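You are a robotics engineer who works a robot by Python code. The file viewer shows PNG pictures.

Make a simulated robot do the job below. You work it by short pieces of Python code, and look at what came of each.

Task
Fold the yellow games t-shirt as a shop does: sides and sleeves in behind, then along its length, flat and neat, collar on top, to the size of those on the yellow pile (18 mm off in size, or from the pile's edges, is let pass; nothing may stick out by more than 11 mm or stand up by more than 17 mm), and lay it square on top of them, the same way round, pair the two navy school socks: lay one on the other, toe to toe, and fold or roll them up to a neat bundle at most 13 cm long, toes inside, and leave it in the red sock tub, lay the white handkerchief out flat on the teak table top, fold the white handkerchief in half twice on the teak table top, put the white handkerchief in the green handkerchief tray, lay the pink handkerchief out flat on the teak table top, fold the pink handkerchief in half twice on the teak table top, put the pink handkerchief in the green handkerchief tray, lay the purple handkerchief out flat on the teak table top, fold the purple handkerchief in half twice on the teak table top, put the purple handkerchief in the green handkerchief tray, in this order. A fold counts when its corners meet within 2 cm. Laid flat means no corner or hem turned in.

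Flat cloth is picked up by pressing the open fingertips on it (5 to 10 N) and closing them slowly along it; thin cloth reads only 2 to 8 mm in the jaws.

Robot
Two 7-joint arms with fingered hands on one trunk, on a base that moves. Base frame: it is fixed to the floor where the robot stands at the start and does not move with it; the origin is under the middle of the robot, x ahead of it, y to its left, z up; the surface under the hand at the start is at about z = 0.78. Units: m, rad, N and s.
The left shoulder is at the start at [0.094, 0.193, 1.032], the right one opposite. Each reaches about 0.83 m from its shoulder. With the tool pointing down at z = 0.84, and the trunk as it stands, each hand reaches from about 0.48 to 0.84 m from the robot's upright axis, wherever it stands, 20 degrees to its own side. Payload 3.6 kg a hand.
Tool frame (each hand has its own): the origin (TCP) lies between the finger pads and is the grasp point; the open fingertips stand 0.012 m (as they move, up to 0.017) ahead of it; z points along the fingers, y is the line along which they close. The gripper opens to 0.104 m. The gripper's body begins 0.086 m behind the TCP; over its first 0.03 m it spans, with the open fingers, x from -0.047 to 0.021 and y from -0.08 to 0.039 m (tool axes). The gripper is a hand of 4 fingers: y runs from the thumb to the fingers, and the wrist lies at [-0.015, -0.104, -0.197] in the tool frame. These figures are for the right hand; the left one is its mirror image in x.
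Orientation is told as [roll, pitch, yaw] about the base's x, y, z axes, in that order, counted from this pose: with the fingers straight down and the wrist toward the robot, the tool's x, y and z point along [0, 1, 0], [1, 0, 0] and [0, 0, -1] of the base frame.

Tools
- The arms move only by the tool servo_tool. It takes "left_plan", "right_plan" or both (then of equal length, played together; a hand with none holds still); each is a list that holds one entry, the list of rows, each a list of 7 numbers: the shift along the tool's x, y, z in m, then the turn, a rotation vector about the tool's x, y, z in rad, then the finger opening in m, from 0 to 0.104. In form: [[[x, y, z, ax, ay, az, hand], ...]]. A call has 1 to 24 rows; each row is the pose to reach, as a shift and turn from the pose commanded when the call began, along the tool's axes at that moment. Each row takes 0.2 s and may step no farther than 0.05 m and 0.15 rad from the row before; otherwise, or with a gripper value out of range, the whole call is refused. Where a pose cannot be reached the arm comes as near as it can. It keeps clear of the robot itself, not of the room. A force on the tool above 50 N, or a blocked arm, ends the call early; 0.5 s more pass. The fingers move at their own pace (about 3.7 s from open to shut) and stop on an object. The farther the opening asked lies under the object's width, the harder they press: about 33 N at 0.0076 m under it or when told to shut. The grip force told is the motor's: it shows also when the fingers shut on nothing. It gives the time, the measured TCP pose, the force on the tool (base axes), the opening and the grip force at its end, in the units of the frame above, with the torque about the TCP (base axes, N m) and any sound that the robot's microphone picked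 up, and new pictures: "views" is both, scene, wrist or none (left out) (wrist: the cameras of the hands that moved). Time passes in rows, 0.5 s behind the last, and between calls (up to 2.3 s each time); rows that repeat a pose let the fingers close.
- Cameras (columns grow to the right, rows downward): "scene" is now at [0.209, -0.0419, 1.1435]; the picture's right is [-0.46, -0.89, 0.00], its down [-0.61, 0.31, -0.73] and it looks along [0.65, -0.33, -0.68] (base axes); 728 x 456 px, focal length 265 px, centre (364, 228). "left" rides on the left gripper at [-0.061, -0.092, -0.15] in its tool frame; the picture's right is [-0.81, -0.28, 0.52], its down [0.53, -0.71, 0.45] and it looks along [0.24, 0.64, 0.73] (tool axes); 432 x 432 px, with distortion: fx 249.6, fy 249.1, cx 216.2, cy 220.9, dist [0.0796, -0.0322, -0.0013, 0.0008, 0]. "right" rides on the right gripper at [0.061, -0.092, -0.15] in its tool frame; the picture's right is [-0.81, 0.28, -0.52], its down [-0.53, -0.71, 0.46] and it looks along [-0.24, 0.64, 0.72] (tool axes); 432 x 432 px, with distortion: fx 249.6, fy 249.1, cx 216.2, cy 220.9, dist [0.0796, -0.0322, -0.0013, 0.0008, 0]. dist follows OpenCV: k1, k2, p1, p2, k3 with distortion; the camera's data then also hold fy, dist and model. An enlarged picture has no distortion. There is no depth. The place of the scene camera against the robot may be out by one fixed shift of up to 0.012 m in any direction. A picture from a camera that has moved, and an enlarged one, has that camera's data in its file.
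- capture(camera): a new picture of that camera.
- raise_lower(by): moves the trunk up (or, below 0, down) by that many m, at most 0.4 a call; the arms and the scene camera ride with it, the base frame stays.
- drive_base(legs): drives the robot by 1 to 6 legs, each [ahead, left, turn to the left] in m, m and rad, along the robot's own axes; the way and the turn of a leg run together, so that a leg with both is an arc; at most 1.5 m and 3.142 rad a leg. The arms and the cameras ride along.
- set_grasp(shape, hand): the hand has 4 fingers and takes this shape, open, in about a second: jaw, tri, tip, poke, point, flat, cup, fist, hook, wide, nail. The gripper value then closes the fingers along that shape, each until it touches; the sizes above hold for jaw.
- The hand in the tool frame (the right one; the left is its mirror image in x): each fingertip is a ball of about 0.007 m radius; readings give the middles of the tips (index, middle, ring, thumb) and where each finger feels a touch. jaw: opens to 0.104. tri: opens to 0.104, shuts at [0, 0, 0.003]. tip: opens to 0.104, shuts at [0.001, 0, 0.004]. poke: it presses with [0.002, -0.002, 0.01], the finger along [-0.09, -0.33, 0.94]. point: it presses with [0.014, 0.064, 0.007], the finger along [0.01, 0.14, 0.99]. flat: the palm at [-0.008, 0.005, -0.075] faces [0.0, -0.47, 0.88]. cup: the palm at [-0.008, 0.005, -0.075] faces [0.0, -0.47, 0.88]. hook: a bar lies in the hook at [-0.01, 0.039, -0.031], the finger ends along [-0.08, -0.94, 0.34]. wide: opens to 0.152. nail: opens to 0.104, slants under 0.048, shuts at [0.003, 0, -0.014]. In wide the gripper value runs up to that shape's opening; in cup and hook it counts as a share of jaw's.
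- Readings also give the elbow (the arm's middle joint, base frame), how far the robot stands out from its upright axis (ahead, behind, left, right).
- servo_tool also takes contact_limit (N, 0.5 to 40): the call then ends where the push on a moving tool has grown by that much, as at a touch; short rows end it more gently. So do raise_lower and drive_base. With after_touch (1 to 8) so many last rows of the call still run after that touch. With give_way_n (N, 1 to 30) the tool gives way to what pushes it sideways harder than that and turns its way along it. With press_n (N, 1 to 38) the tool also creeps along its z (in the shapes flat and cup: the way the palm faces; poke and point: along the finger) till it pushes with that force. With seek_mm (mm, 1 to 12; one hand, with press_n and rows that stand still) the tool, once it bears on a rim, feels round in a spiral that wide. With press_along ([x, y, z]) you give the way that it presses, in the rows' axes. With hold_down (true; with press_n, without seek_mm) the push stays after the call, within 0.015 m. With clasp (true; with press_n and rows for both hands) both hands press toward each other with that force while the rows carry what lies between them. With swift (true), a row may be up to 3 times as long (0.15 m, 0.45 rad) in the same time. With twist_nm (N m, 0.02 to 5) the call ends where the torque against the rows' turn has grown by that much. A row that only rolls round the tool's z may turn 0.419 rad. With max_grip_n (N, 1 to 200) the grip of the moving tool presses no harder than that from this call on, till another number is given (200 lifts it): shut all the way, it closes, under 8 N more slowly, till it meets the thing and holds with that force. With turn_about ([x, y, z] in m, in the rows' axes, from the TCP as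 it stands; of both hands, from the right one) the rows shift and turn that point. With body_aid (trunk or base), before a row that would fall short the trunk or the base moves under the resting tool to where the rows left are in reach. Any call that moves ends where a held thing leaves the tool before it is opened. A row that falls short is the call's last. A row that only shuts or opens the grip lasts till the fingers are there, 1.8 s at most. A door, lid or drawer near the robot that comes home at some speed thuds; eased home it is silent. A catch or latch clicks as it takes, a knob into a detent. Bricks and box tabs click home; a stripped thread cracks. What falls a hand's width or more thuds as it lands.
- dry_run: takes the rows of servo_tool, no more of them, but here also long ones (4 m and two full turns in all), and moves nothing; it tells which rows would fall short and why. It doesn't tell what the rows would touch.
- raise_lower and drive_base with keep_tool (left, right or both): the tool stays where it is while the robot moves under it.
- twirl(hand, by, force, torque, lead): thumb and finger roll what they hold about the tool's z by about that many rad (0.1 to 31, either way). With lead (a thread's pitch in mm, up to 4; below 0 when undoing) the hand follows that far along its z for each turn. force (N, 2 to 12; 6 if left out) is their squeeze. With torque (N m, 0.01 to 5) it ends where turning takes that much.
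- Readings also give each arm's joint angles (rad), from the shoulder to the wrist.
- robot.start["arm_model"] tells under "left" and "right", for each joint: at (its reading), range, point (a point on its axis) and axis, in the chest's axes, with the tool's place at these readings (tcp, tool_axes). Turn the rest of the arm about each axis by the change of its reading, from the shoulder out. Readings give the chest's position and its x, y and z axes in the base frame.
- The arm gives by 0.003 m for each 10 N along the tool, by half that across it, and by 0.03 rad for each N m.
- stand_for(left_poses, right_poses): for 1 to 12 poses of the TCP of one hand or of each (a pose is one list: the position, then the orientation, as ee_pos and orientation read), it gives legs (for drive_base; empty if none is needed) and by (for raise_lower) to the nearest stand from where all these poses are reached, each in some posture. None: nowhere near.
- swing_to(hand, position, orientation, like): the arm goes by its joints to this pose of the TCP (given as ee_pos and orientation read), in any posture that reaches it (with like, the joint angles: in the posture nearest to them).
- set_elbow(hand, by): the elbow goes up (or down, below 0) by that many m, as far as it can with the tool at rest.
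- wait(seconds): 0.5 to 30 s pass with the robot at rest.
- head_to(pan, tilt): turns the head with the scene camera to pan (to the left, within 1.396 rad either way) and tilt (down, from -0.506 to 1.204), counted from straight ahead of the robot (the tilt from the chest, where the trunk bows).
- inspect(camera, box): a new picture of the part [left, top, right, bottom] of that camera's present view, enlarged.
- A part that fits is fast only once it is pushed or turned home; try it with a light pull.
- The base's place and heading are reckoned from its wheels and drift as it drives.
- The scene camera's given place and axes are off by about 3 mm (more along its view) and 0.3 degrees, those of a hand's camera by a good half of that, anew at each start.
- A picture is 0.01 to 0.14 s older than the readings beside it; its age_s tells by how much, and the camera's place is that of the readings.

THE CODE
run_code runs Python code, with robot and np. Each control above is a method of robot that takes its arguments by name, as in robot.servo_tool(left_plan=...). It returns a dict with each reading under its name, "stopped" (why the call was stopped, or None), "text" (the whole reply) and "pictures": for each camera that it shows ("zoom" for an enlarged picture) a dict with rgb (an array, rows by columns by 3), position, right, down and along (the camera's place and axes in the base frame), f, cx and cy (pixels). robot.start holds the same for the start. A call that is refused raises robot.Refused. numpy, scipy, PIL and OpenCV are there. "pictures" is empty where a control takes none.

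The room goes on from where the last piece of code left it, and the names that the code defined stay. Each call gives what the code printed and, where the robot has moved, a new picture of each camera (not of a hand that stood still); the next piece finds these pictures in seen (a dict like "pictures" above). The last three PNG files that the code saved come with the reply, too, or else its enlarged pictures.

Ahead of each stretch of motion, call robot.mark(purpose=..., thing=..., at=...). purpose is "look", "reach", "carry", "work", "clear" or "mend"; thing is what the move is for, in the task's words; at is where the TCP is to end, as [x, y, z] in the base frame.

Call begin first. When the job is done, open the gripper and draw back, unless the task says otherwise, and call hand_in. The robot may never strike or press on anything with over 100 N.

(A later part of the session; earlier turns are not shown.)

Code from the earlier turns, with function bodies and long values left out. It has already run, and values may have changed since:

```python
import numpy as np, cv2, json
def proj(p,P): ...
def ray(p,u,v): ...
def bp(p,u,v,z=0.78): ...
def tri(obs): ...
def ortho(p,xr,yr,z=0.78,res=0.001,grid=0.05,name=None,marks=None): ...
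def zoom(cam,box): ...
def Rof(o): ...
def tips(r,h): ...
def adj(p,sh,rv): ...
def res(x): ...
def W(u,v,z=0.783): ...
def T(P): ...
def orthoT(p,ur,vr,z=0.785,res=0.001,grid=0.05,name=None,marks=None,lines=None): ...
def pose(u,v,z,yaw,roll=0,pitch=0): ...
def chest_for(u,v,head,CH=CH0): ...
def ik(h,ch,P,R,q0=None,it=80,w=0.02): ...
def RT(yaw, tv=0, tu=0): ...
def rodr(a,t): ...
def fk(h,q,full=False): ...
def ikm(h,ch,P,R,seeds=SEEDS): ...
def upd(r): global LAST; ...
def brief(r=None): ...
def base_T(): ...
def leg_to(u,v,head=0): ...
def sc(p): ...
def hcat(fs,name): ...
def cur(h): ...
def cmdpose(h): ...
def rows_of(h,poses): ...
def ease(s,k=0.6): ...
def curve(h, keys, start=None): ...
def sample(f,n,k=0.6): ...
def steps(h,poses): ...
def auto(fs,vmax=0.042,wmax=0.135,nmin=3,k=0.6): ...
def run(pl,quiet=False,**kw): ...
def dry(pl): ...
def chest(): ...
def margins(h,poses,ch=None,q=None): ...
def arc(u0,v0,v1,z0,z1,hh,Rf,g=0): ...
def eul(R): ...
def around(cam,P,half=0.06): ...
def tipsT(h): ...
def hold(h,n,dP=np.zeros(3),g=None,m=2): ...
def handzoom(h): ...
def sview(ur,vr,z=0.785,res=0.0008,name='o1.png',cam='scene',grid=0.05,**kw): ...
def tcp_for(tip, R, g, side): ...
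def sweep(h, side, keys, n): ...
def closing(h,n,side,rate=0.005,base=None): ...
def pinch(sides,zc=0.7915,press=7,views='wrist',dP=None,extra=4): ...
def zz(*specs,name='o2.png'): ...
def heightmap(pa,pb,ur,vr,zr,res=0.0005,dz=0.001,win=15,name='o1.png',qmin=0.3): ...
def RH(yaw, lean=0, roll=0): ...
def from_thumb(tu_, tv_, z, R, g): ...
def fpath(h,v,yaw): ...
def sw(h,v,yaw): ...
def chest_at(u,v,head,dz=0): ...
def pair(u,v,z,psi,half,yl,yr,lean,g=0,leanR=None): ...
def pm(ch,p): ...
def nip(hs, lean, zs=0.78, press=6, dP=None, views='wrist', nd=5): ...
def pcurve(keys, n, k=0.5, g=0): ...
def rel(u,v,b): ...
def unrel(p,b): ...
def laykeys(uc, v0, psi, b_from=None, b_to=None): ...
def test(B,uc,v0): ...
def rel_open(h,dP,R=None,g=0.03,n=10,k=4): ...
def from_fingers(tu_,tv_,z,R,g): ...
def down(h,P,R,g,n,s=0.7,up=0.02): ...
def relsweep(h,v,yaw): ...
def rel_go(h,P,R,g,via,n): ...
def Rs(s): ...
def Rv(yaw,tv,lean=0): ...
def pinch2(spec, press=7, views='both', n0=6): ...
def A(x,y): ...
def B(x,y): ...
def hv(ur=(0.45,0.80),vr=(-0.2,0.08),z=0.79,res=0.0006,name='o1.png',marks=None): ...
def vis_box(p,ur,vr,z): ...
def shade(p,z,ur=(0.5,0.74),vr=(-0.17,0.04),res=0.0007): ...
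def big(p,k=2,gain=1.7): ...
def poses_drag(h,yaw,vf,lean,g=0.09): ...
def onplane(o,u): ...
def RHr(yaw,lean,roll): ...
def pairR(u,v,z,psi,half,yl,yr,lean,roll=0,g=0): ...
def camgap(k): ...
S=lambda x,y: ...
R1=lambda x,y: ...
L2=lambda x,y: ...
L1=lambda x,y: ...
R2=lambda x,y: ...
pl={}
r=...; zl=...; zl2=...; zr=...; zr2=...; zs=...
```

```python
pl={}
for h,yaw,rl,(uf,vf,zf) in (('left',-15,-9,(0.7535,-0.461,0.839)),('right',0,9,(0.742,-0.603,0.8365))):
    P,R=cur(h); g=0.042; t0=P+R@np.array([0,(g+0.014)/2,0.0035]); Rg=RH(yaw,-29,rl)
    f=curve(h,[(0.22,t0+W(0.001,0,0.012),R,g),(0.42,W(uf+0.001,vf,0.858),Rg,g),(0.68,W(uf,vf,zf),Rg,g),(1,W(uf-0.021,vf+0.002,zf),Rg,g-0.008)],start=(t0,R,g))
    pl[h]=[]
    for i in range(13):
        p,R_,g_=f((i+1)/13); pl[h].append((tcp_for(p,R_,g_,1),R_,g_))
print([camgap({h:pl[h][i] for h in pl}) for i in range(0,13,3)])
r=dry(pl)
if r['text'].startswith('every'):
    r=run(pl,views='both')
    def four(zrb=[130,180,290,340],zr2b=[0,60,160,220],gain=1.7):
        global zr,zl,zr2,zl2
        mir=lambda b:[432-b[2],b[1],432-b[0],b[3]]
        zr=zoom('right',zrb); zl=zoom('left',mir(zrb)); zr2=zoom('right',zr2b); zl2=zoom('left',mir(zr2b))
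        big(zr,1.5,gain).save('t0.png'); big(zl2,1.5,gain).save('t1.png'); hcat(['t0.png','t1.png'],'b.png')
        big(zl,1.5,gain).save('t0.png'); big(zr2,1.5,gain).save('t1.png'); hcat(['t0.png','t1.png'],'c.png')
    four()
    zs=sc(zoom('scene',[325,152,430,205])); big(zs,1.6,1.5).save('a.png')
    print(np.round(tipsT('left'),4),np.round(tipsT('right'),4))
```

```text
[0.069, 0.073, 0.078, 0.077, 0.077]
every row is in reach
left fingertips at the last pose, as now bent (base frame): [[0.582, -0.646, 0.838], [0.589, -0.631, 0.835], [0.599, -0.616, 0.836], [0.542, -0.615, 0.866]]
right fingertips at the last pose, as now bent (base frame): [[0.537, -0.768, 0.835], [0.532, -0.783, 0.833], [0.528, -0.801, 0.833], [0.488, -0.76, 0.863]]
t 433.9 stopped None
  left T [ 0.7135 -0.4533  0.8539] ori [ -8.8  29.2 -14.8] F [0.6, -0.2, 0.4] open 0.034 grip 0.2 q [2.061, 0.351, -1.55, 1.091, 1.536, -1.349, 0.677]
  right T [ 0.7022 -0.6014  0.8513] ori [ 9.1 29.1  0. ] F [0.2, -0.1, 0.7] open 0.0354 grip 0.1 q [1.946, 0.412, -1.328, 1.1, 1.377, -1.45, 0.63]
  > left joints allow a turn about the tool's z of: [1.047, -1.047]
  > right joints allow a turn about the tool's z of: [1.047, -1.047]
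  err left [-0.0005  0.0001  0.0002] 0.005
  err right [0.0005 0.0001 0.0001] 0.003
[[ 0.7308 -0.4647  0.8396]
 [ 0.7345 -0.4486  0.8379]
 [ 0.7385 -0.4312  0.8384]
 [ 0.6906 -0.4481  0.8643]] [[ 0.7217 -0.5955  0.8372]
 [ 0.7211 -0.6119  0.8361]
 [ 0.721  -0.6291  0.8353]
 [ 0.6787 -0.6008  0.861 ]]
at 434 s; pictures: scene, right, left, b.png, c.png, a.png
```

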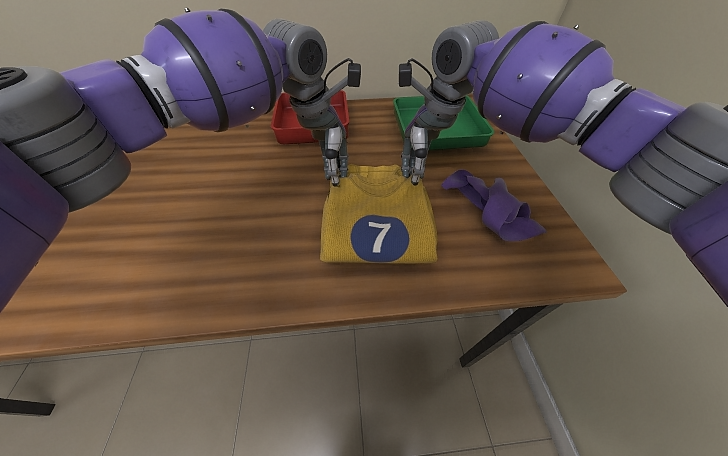

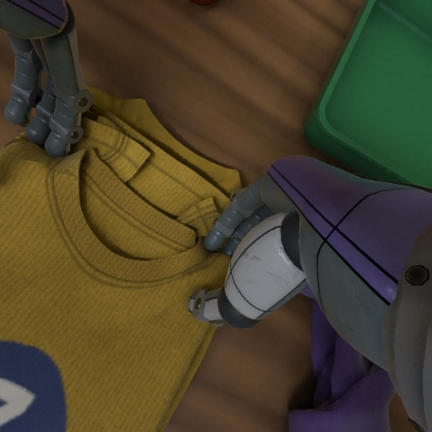

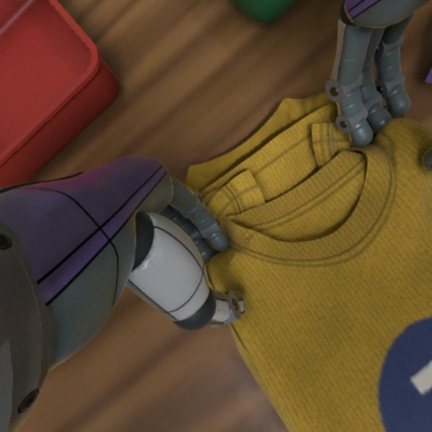

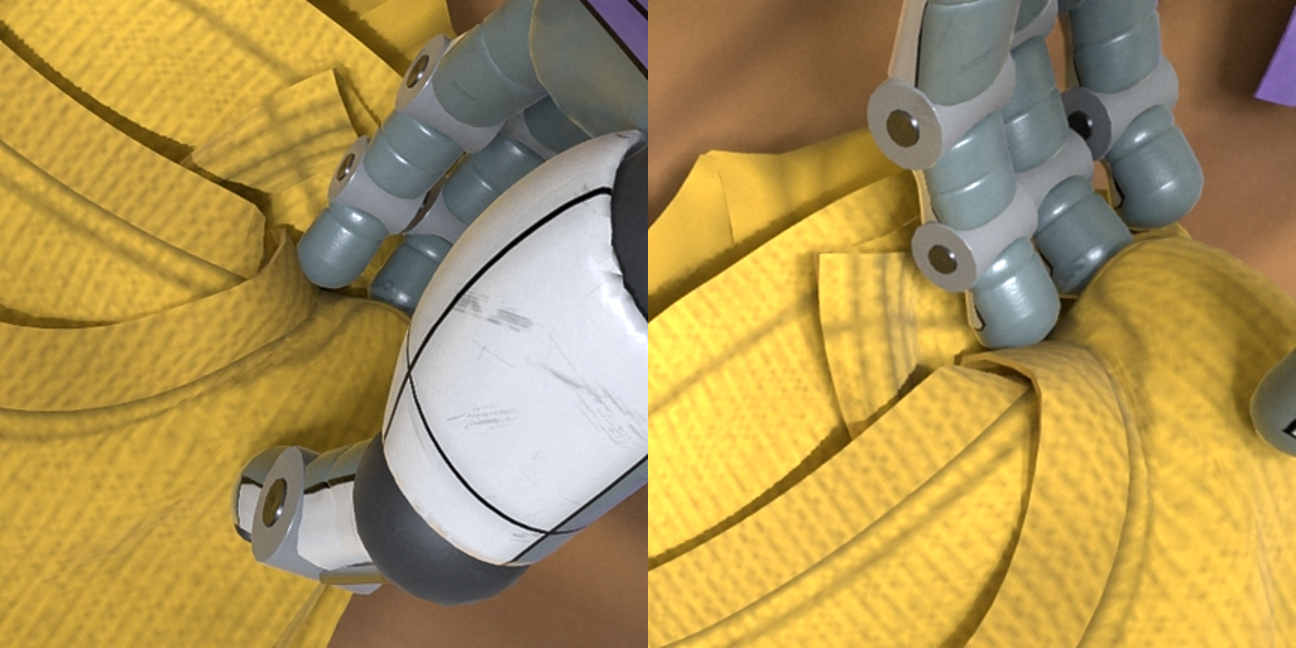

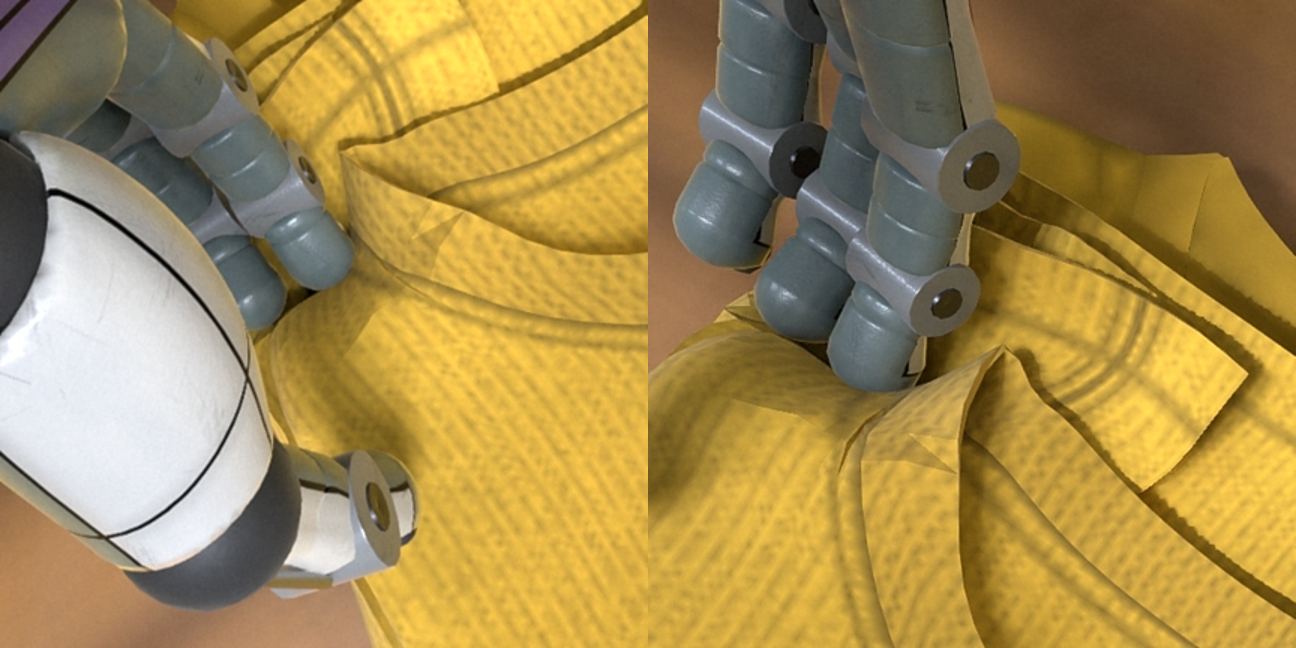

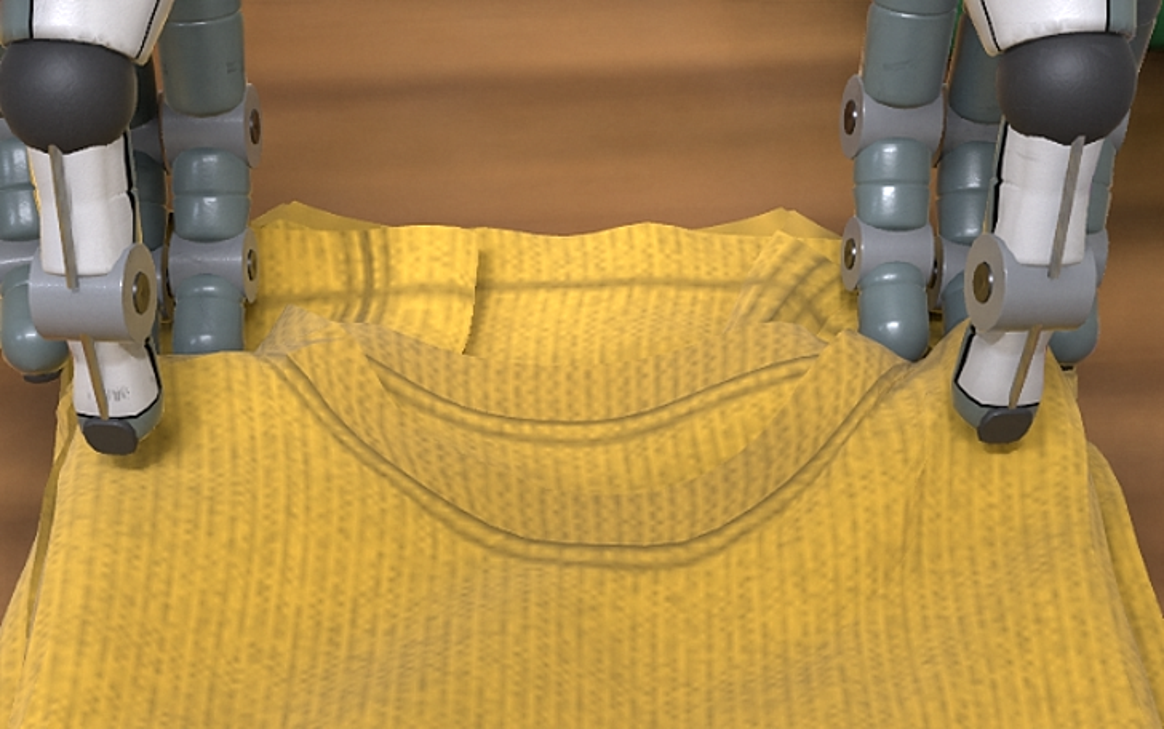

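```python
pl={}
for h,yaw,rl in (('left',-15,-9),('right',0,9)):
    P,R=cur(h); g=0.034; t0=P+R@np.array([0,(g+0.014)/2,0.0035]); u0,v0,z0=T(t0); Rg=RH(yaw,-4,rl*0.8)
    f=curve(h,[(0.35,W(u0-0.002,v0,z0),Rg,g),(0.8,W(u0-0.005,v0,z0+0.002),Rg,0.0),(1,W(u0-0.005,v0,z0+0.002),Rg,0.0)],start=(t0,R,g))
    pl[h]=[]
    for i in range(15):
        p,R_,g_=f((i+1)/15); pl[h].append((tcp_for(p,R_,max(g_,0.006),1),R_,g_ if g_>0.0125 else 0.0))
r=dry(pl)
if r['text'].startswith('every'):
    r=run(pl,views='both')
    four([130,190,290,350],[0,70,160,230])
    print(np.round(tipsT('left'),4),np.round(tipsT('right'),4))
```

```text
every row is in reach
left fingertips at the last pose, as now bent (base frame): [[0.586, -0.65, 0.841], [0.595, -0.636, 0.838], [0.603, -0.62, 0.84], [0.547, -0.62, 0.844]]
right fingertips at the last pose, as now bent (base frame): [[0.542, -0.769, 0.838], [0.538, -0.785, 0.836], [0.533, -0.802, 0.838], [0.494, -0.762, 0.842]]
t 437.5 stopped None
  left T [ 0.7179 -0.4557  0.8458] ori [ -7.1   4.2 -15.2] F [-0.4, -0.1, 0.9] open 0.003 grip 32.6 q [2.053, 0.574, -1.642, 1.606, 1.068, -1.035, 1.075]
  right T [ 0.7061 -0.6005  0.8439] ori [ 7.2  4.3 -0.4] F [-1.3, 1.1, 1.6] open 0.0038 grip 33.5 q [1.861, 0.646, -1.372, 1.618, 0.979, -1.157, 0.956]
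  > left joints allow a turn about the tool's z of: [1.745, -1.92]
  > right joints allow a turn about the tool's z of: [1.92, -1.745]
  err left [0.0002 0.0001 0.0005] 0.005
  err right [-0.0006  0.0008  0.0011] 0.009
[[ 0.7274 -0.4663  0.8408]
 [ 0.7243 -0.4468  0.8424]
 [ 0.7274 -0.429   0.8403]
 [ 0.7185 -0.4586  0.8475]] [[ 0.7192 -0.5942  0.8394]
 [ 0.7135 -0.6139  0.8393]
 [ 0.7098 -0.6283  0.8396]
 [ 0.7054 -0.6003  0.8453]]
at 438 s; pictures: scene, right, left, b.png, c.png
```

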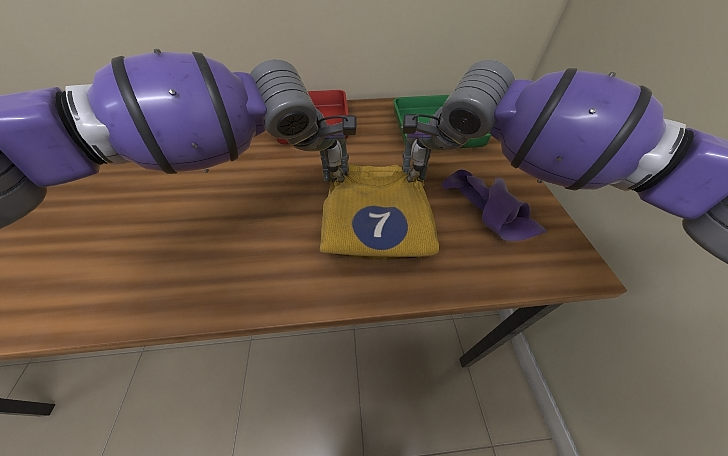

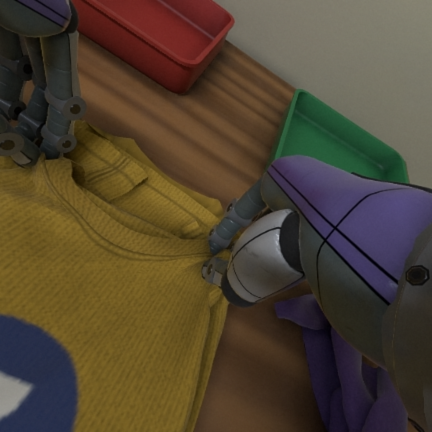

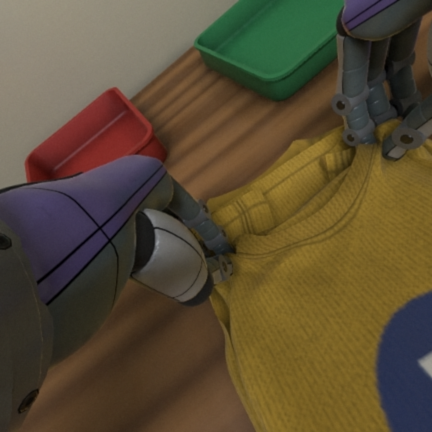

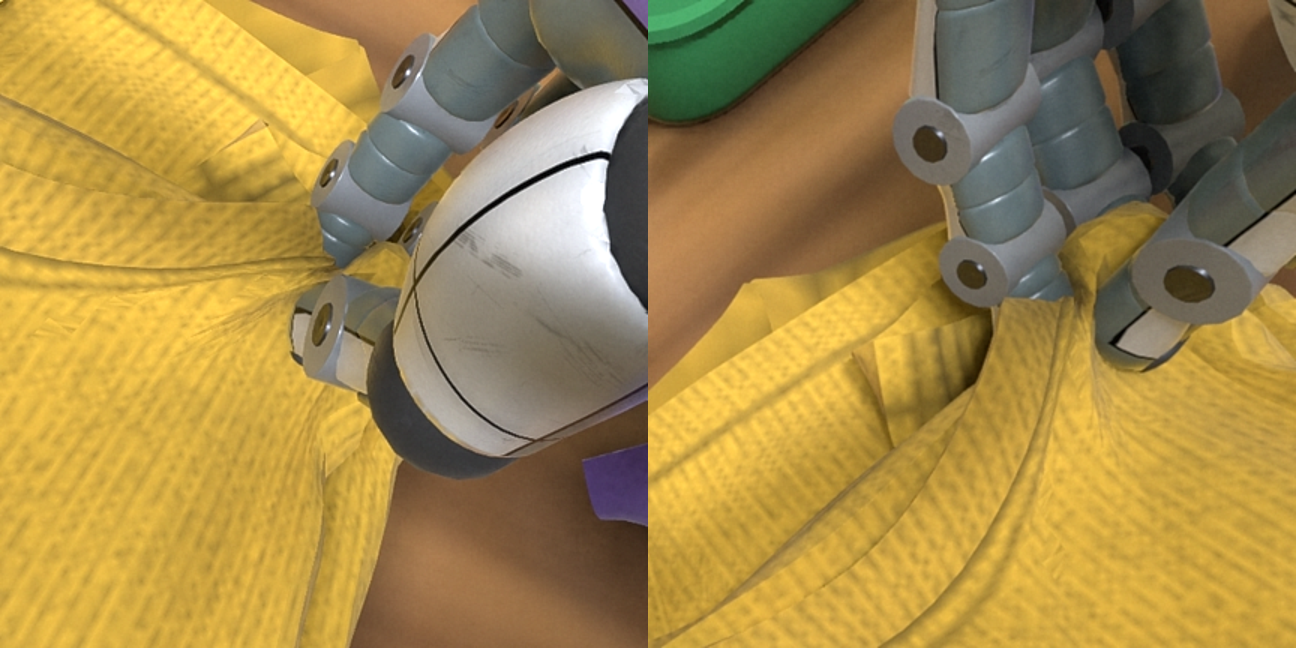

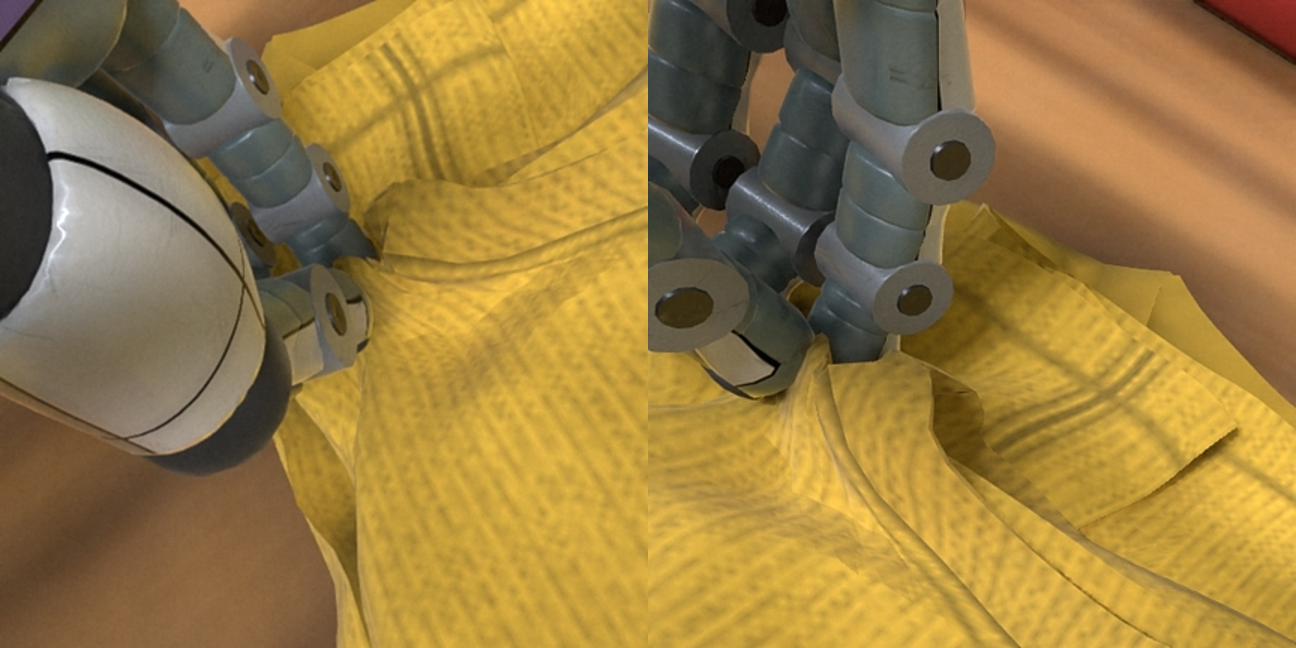

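```python
pl={}
for h in ('left','right'):
    P,R=cur(h); f=curve(h,[(0.5,P+W(0.002,0,0.014),R,0),(1,P+W(0.015,-0.002,0.018),R,0)]); pl[h]=sample(f,5,0.4)
robot.mark(purpose='work',thing='yellow games t-shirt',at=list(pl['right'][-1][0]))
r=run(pl,views='both')
zs=sc(zoom('scene',[290,130,470,290])); big(zs,1.5,1.4).save('a.png')
hv((0.50,0.86),(-0.68,-0.36),z=0.84,res=0.0007)
zz(('right',[0,50,300,350]),('left',[132,50,432,350]))
```

```text
t 439.0 stopped None
  left T [ 0.7328 -0.4585  0.8634] ori [ -7.2   4.2 -15.2] F [-0.1, -0.3, 0.2] open 0.0008 grip 33.0 q [2.091, 0.546, -1.637, 1.539, 1.131, -1.037, 1.019]
  right T [ 0.7212 -0.6032  0.8613] ori [ 7.1  4.1 -0.3] F [-1.2, 0.4, -0.5] open 0.0011 grip 33.0 q [1.89, 0.618, -1.349, 1.555, 1.016, -1.171, 0.904]
  > left joints allow a turn about the tool's z of: [1.571, -1.745]
  > right joints allow a turn about the tool's z of: [1.745, -1.571]
  err left [-0.0001 -0.0008 -0.0004] 0.002
  err right [ 0.0001 -0.0006 -0.0006] 0.004
at 439 s; pictures: scene, right, left, a.png, o1.png, o2.png
```

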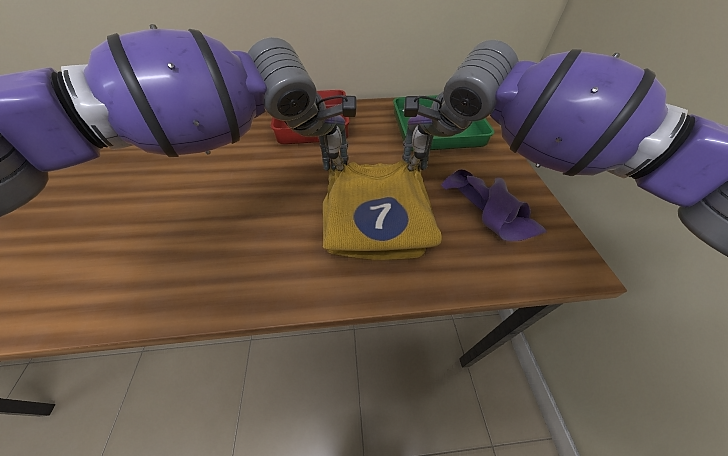

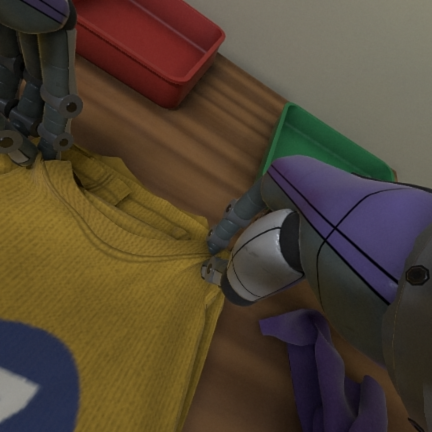

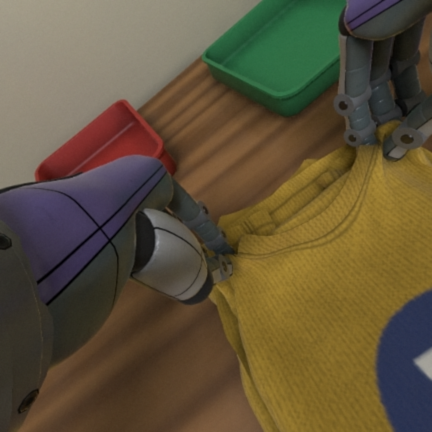

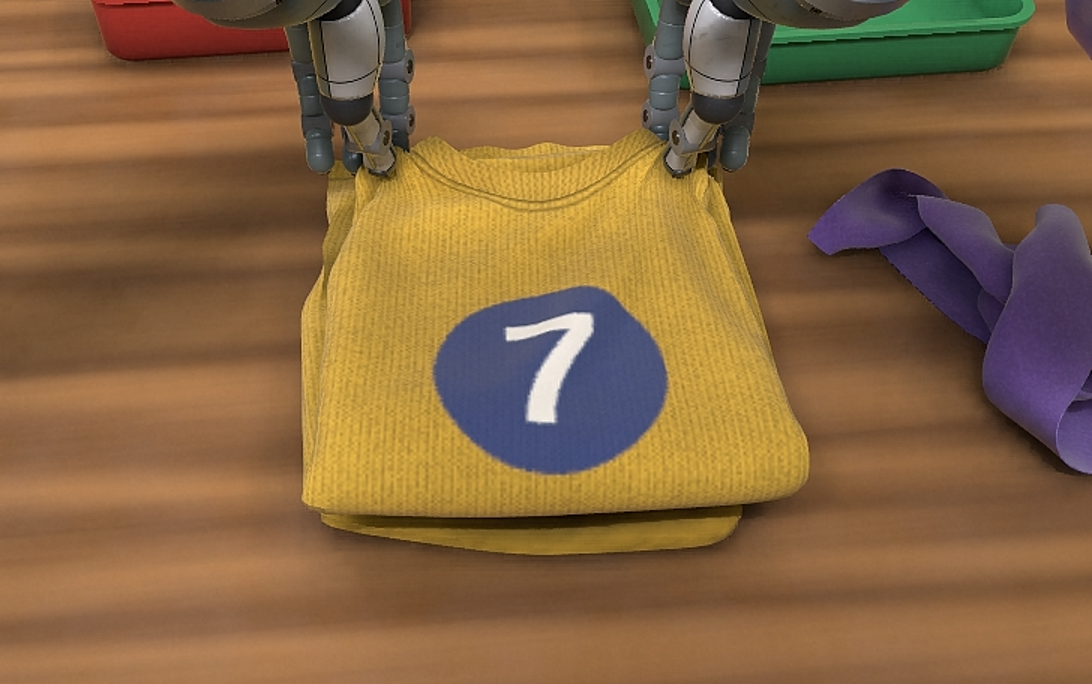

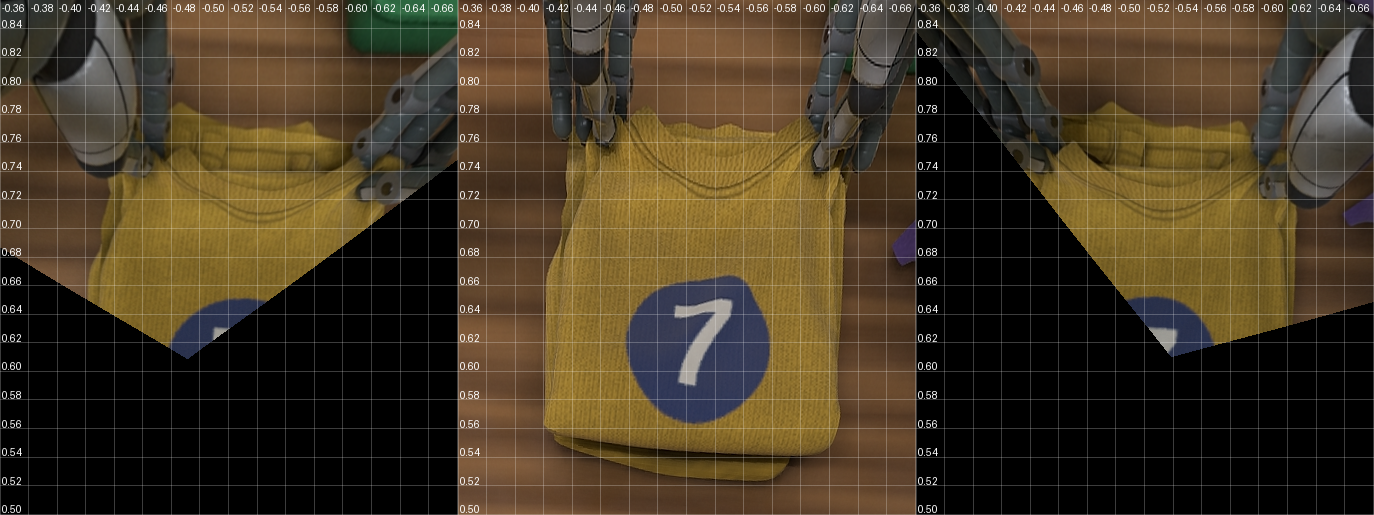

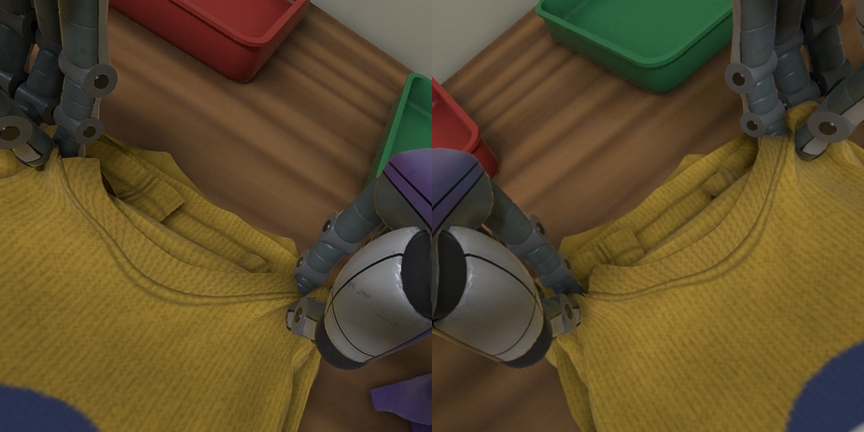

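```python
pl={}
for h,yaw,rl,dv in (('left',-15,-7,-0.006),('right',0,7,0.003)):
    P,R=cur(h); P1=P+W(0.019,dv,-0.004)
    pl[h]=[(P+(P1-P)*s,R,0.0) for s in (0.3,0.7,1.0)]
    t0=P1+R@np.array([0,-0.004,0.0]); u0,v0,z0=T(t0); print(h,u0,v0,z0)
    ax=lambda d,z:W(u0+d*np.cos(0.12),v0-d*np.sin(0.12),z)
    f=curve(h,[(0.4,ax(0.001,z0-0.002),RH(yaw,4,rl*0.8),0.026),(0.75,ax(0.022,0.853),RH(yaw,13,rl*0.6),0.046),(1,ax(0.036,0.862),RH(yaw,16,rl*0.5),0.052)],start=(t0,R,0.0))
    for i in range(11):
        p,R_,g_=f((i+1)/11); pl[h].append((tcp_for(p,R_,g_,-1),R_,max(g_,0.013)))
r=dry(pl)
if r['text'].startswith('every'):
    r=run(pl,views='both')
    zs=sc(zoom('scene',[290,130,470,290])); big(zs,1.5,1.4).save('a.png')
    hv((0.50,0.86),(-0.68,-0.36),z=0.84,res=0.0007)
    zz(('right',[0,120,310,430]),('left',[122,120,432,430]))
```

```text
left 0.7479519583076788 -0.4634784839840357 0.8596917407244269
right 0.7361841485439667 -0.6001589054630408 0.8575877512324892
every row is in reach
left fingertips at the last pose, as now bent (base frame): [[0.664, -0.688, 0.874], [0.665, -0.667, 0.873], [0.672, -0.653, 0.873], [0.655, -0.678, 0.876]]
right fingertips at the last pose, as now bent (base frame): [[0.624, -0.795, 0.873], [0.613, -0.813, 0.872], [0.605, -0.825, 0.873], [0.609, -0.797, 0.874]]
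t 442.6 stopped None
  left T [ 0.8136 -0.4743  0.8743] ori [ -3.4 -16.  -14.8] F [0.3, -0.3, 0.2] open 0.0503 grip 0.0 q [2.032, 0.476, -1.651, 1.419, 0.688, -0.845, 1.189]
  right T [ 0.8021 -0.6047  0.8746] ori [  3.8 -15.8   0.2] F [-0.7, 0.1, -0.1] open 0.0508 grip 0.1 q [1.852, 0.548, -1.363, 1.436, 0.644, -0.918, 0.99]
  > left joints allow a turn about the tool's z of: [0.524, -1.571]
  > right joints allow a turn about the tool's z of: [1.745, -0.524]
  err left [ 0.0002  0.0013 -0.0002] 0.004
  err right [-0.0006 -0.      0.0001] 0.007
at 443 s; pictures: scene, right, left, a.png, o1.png, o2.png
```

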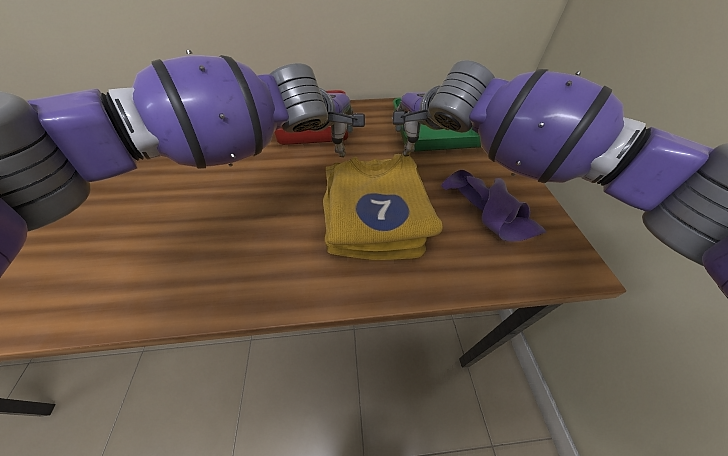

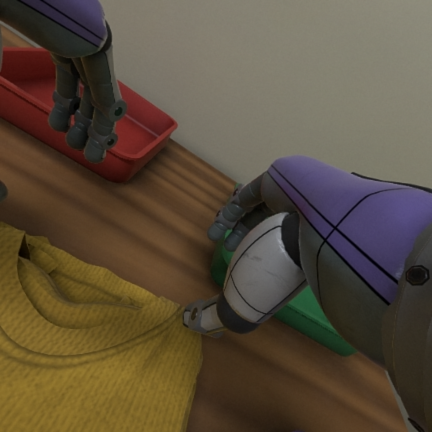

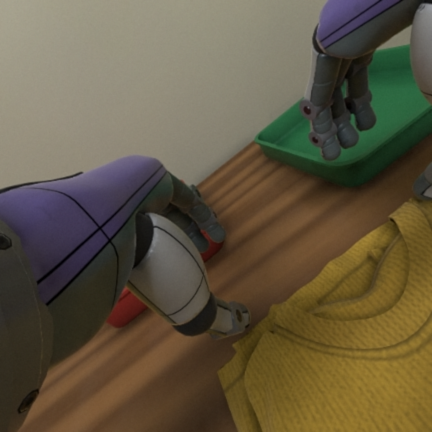

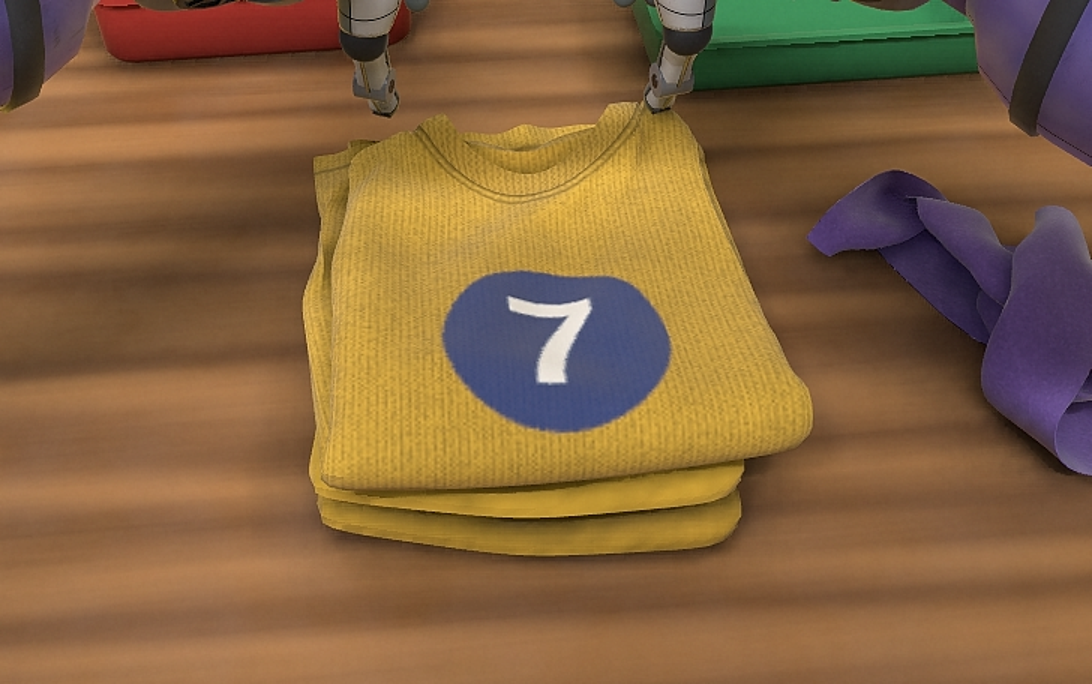

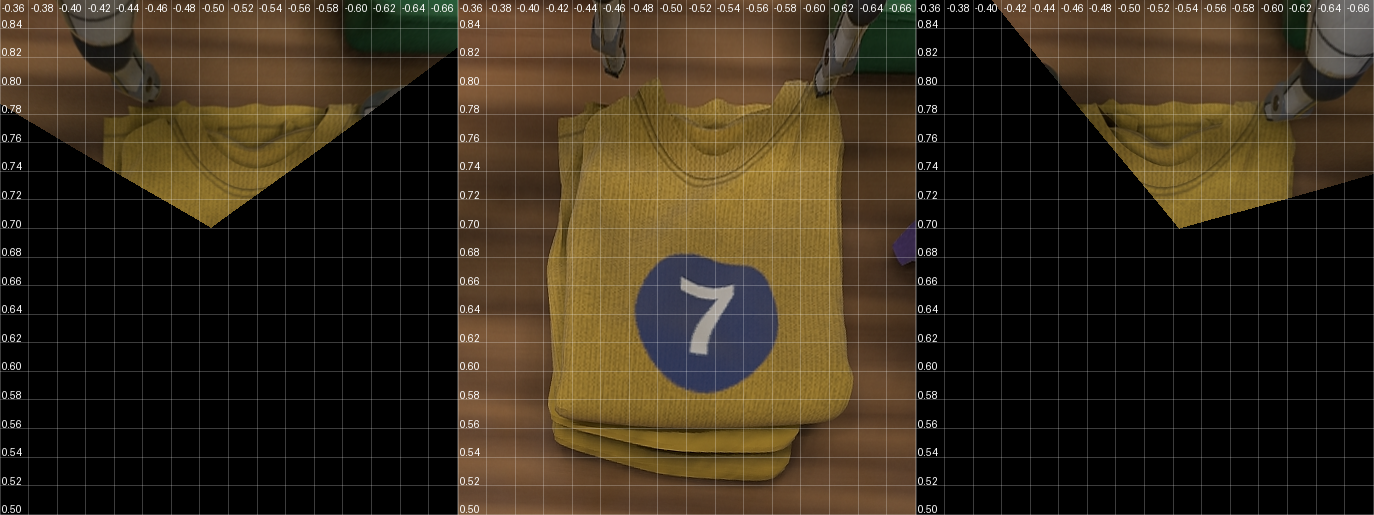

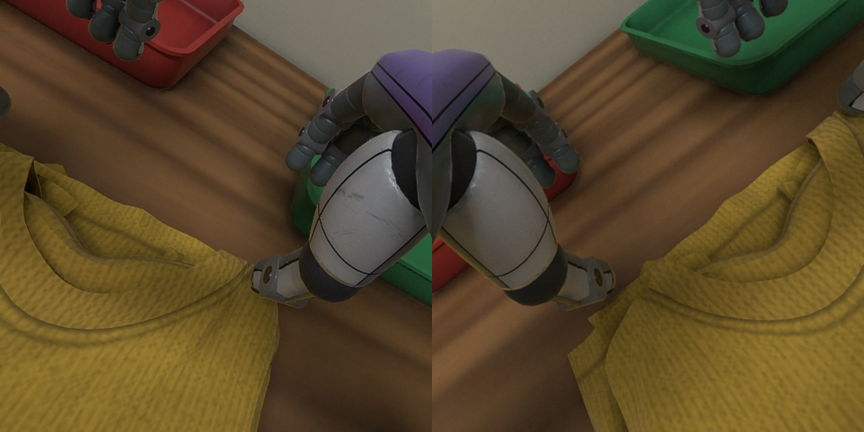

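```python
k1=pairR(0.80,-0.54,0.905,-7,0.072,-10,10,12,-4,g=0.05); k2=pairR(0.715,-0.53,0.945,-6.5,0.085,-8,8,-4,-4,g=0.05)
pl=pcurve([(0.35,k1),(1,k2)],7,0.5); r=dry(pl)
if r['text'].startswith('every'):
    robot.mark(purpose='clear',thing='yellow games t-shirt',at=list(pl['right'][-1][0]))
    r=run(pl,views='both')
    zs=sc(zoom('scene',[300,140,460,275])); big(zs,2,1.4).save('a.png')
    hv((0.50,0.86),(-0.68,-0.36),z=0.845,res=0.0007)
    zr=zoom('right',[0,190,242,432]); zl=zoom('left',[190,190,432,432]); big(zl,1.7,1.6).save('t0.png'); big(zr,1.7,1.6).save('t1.png'); hcat(['t0.png','t1.png'],'b.png')
```

```text
every row is in reach
left fingertips at the last pose, as now bent (base frame): [[0.603, -0.646, 0.939], [0.611, -0.631, 0.938], [0.621, -0.617, 0.941], [0.548, -0.607, 0.944]]
right fingertips at the last pose, as now bent (base frame): [[0.547, -0.783, 0.939], [0.543, -0.799, 0.937], [0.54, -0.816, 0.94], [0.481, -0.772, 0.943]]
t 445.3 stopped None
  left T [ 0.7245 -0.4459  0.9454] ori [ -4.1   3.6 -14.4] F [0.2, -0.2, 0.3] open 0.0498 grip 0.0 q [2.248, 0.576, -1.604, 1.609, 1.232, -1.194, 1.0]
  right T [ 0.7046 -0.6138  0.9443] ori [3.7 3.6 1.4] F [-0.8, 0.0, -0.1] open 0.0502 grip 0.0 q [2.046, 0.66, -1.321, 1.642, 1.122, -1.333, 0.864]
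  > left joints allow a turn about the tool's z of: [1.745, -1.92]
  > right joints allow a turn about the tool's z of: [1.92, -1.745]
  err left [-0.0001 -0.0003  0.0004] 0.007
  err right [-0.0008  0.0006 -0.0007] 0.008
at 445 s; pictures: scene, right, left, a.png, o1.png, b.png
```

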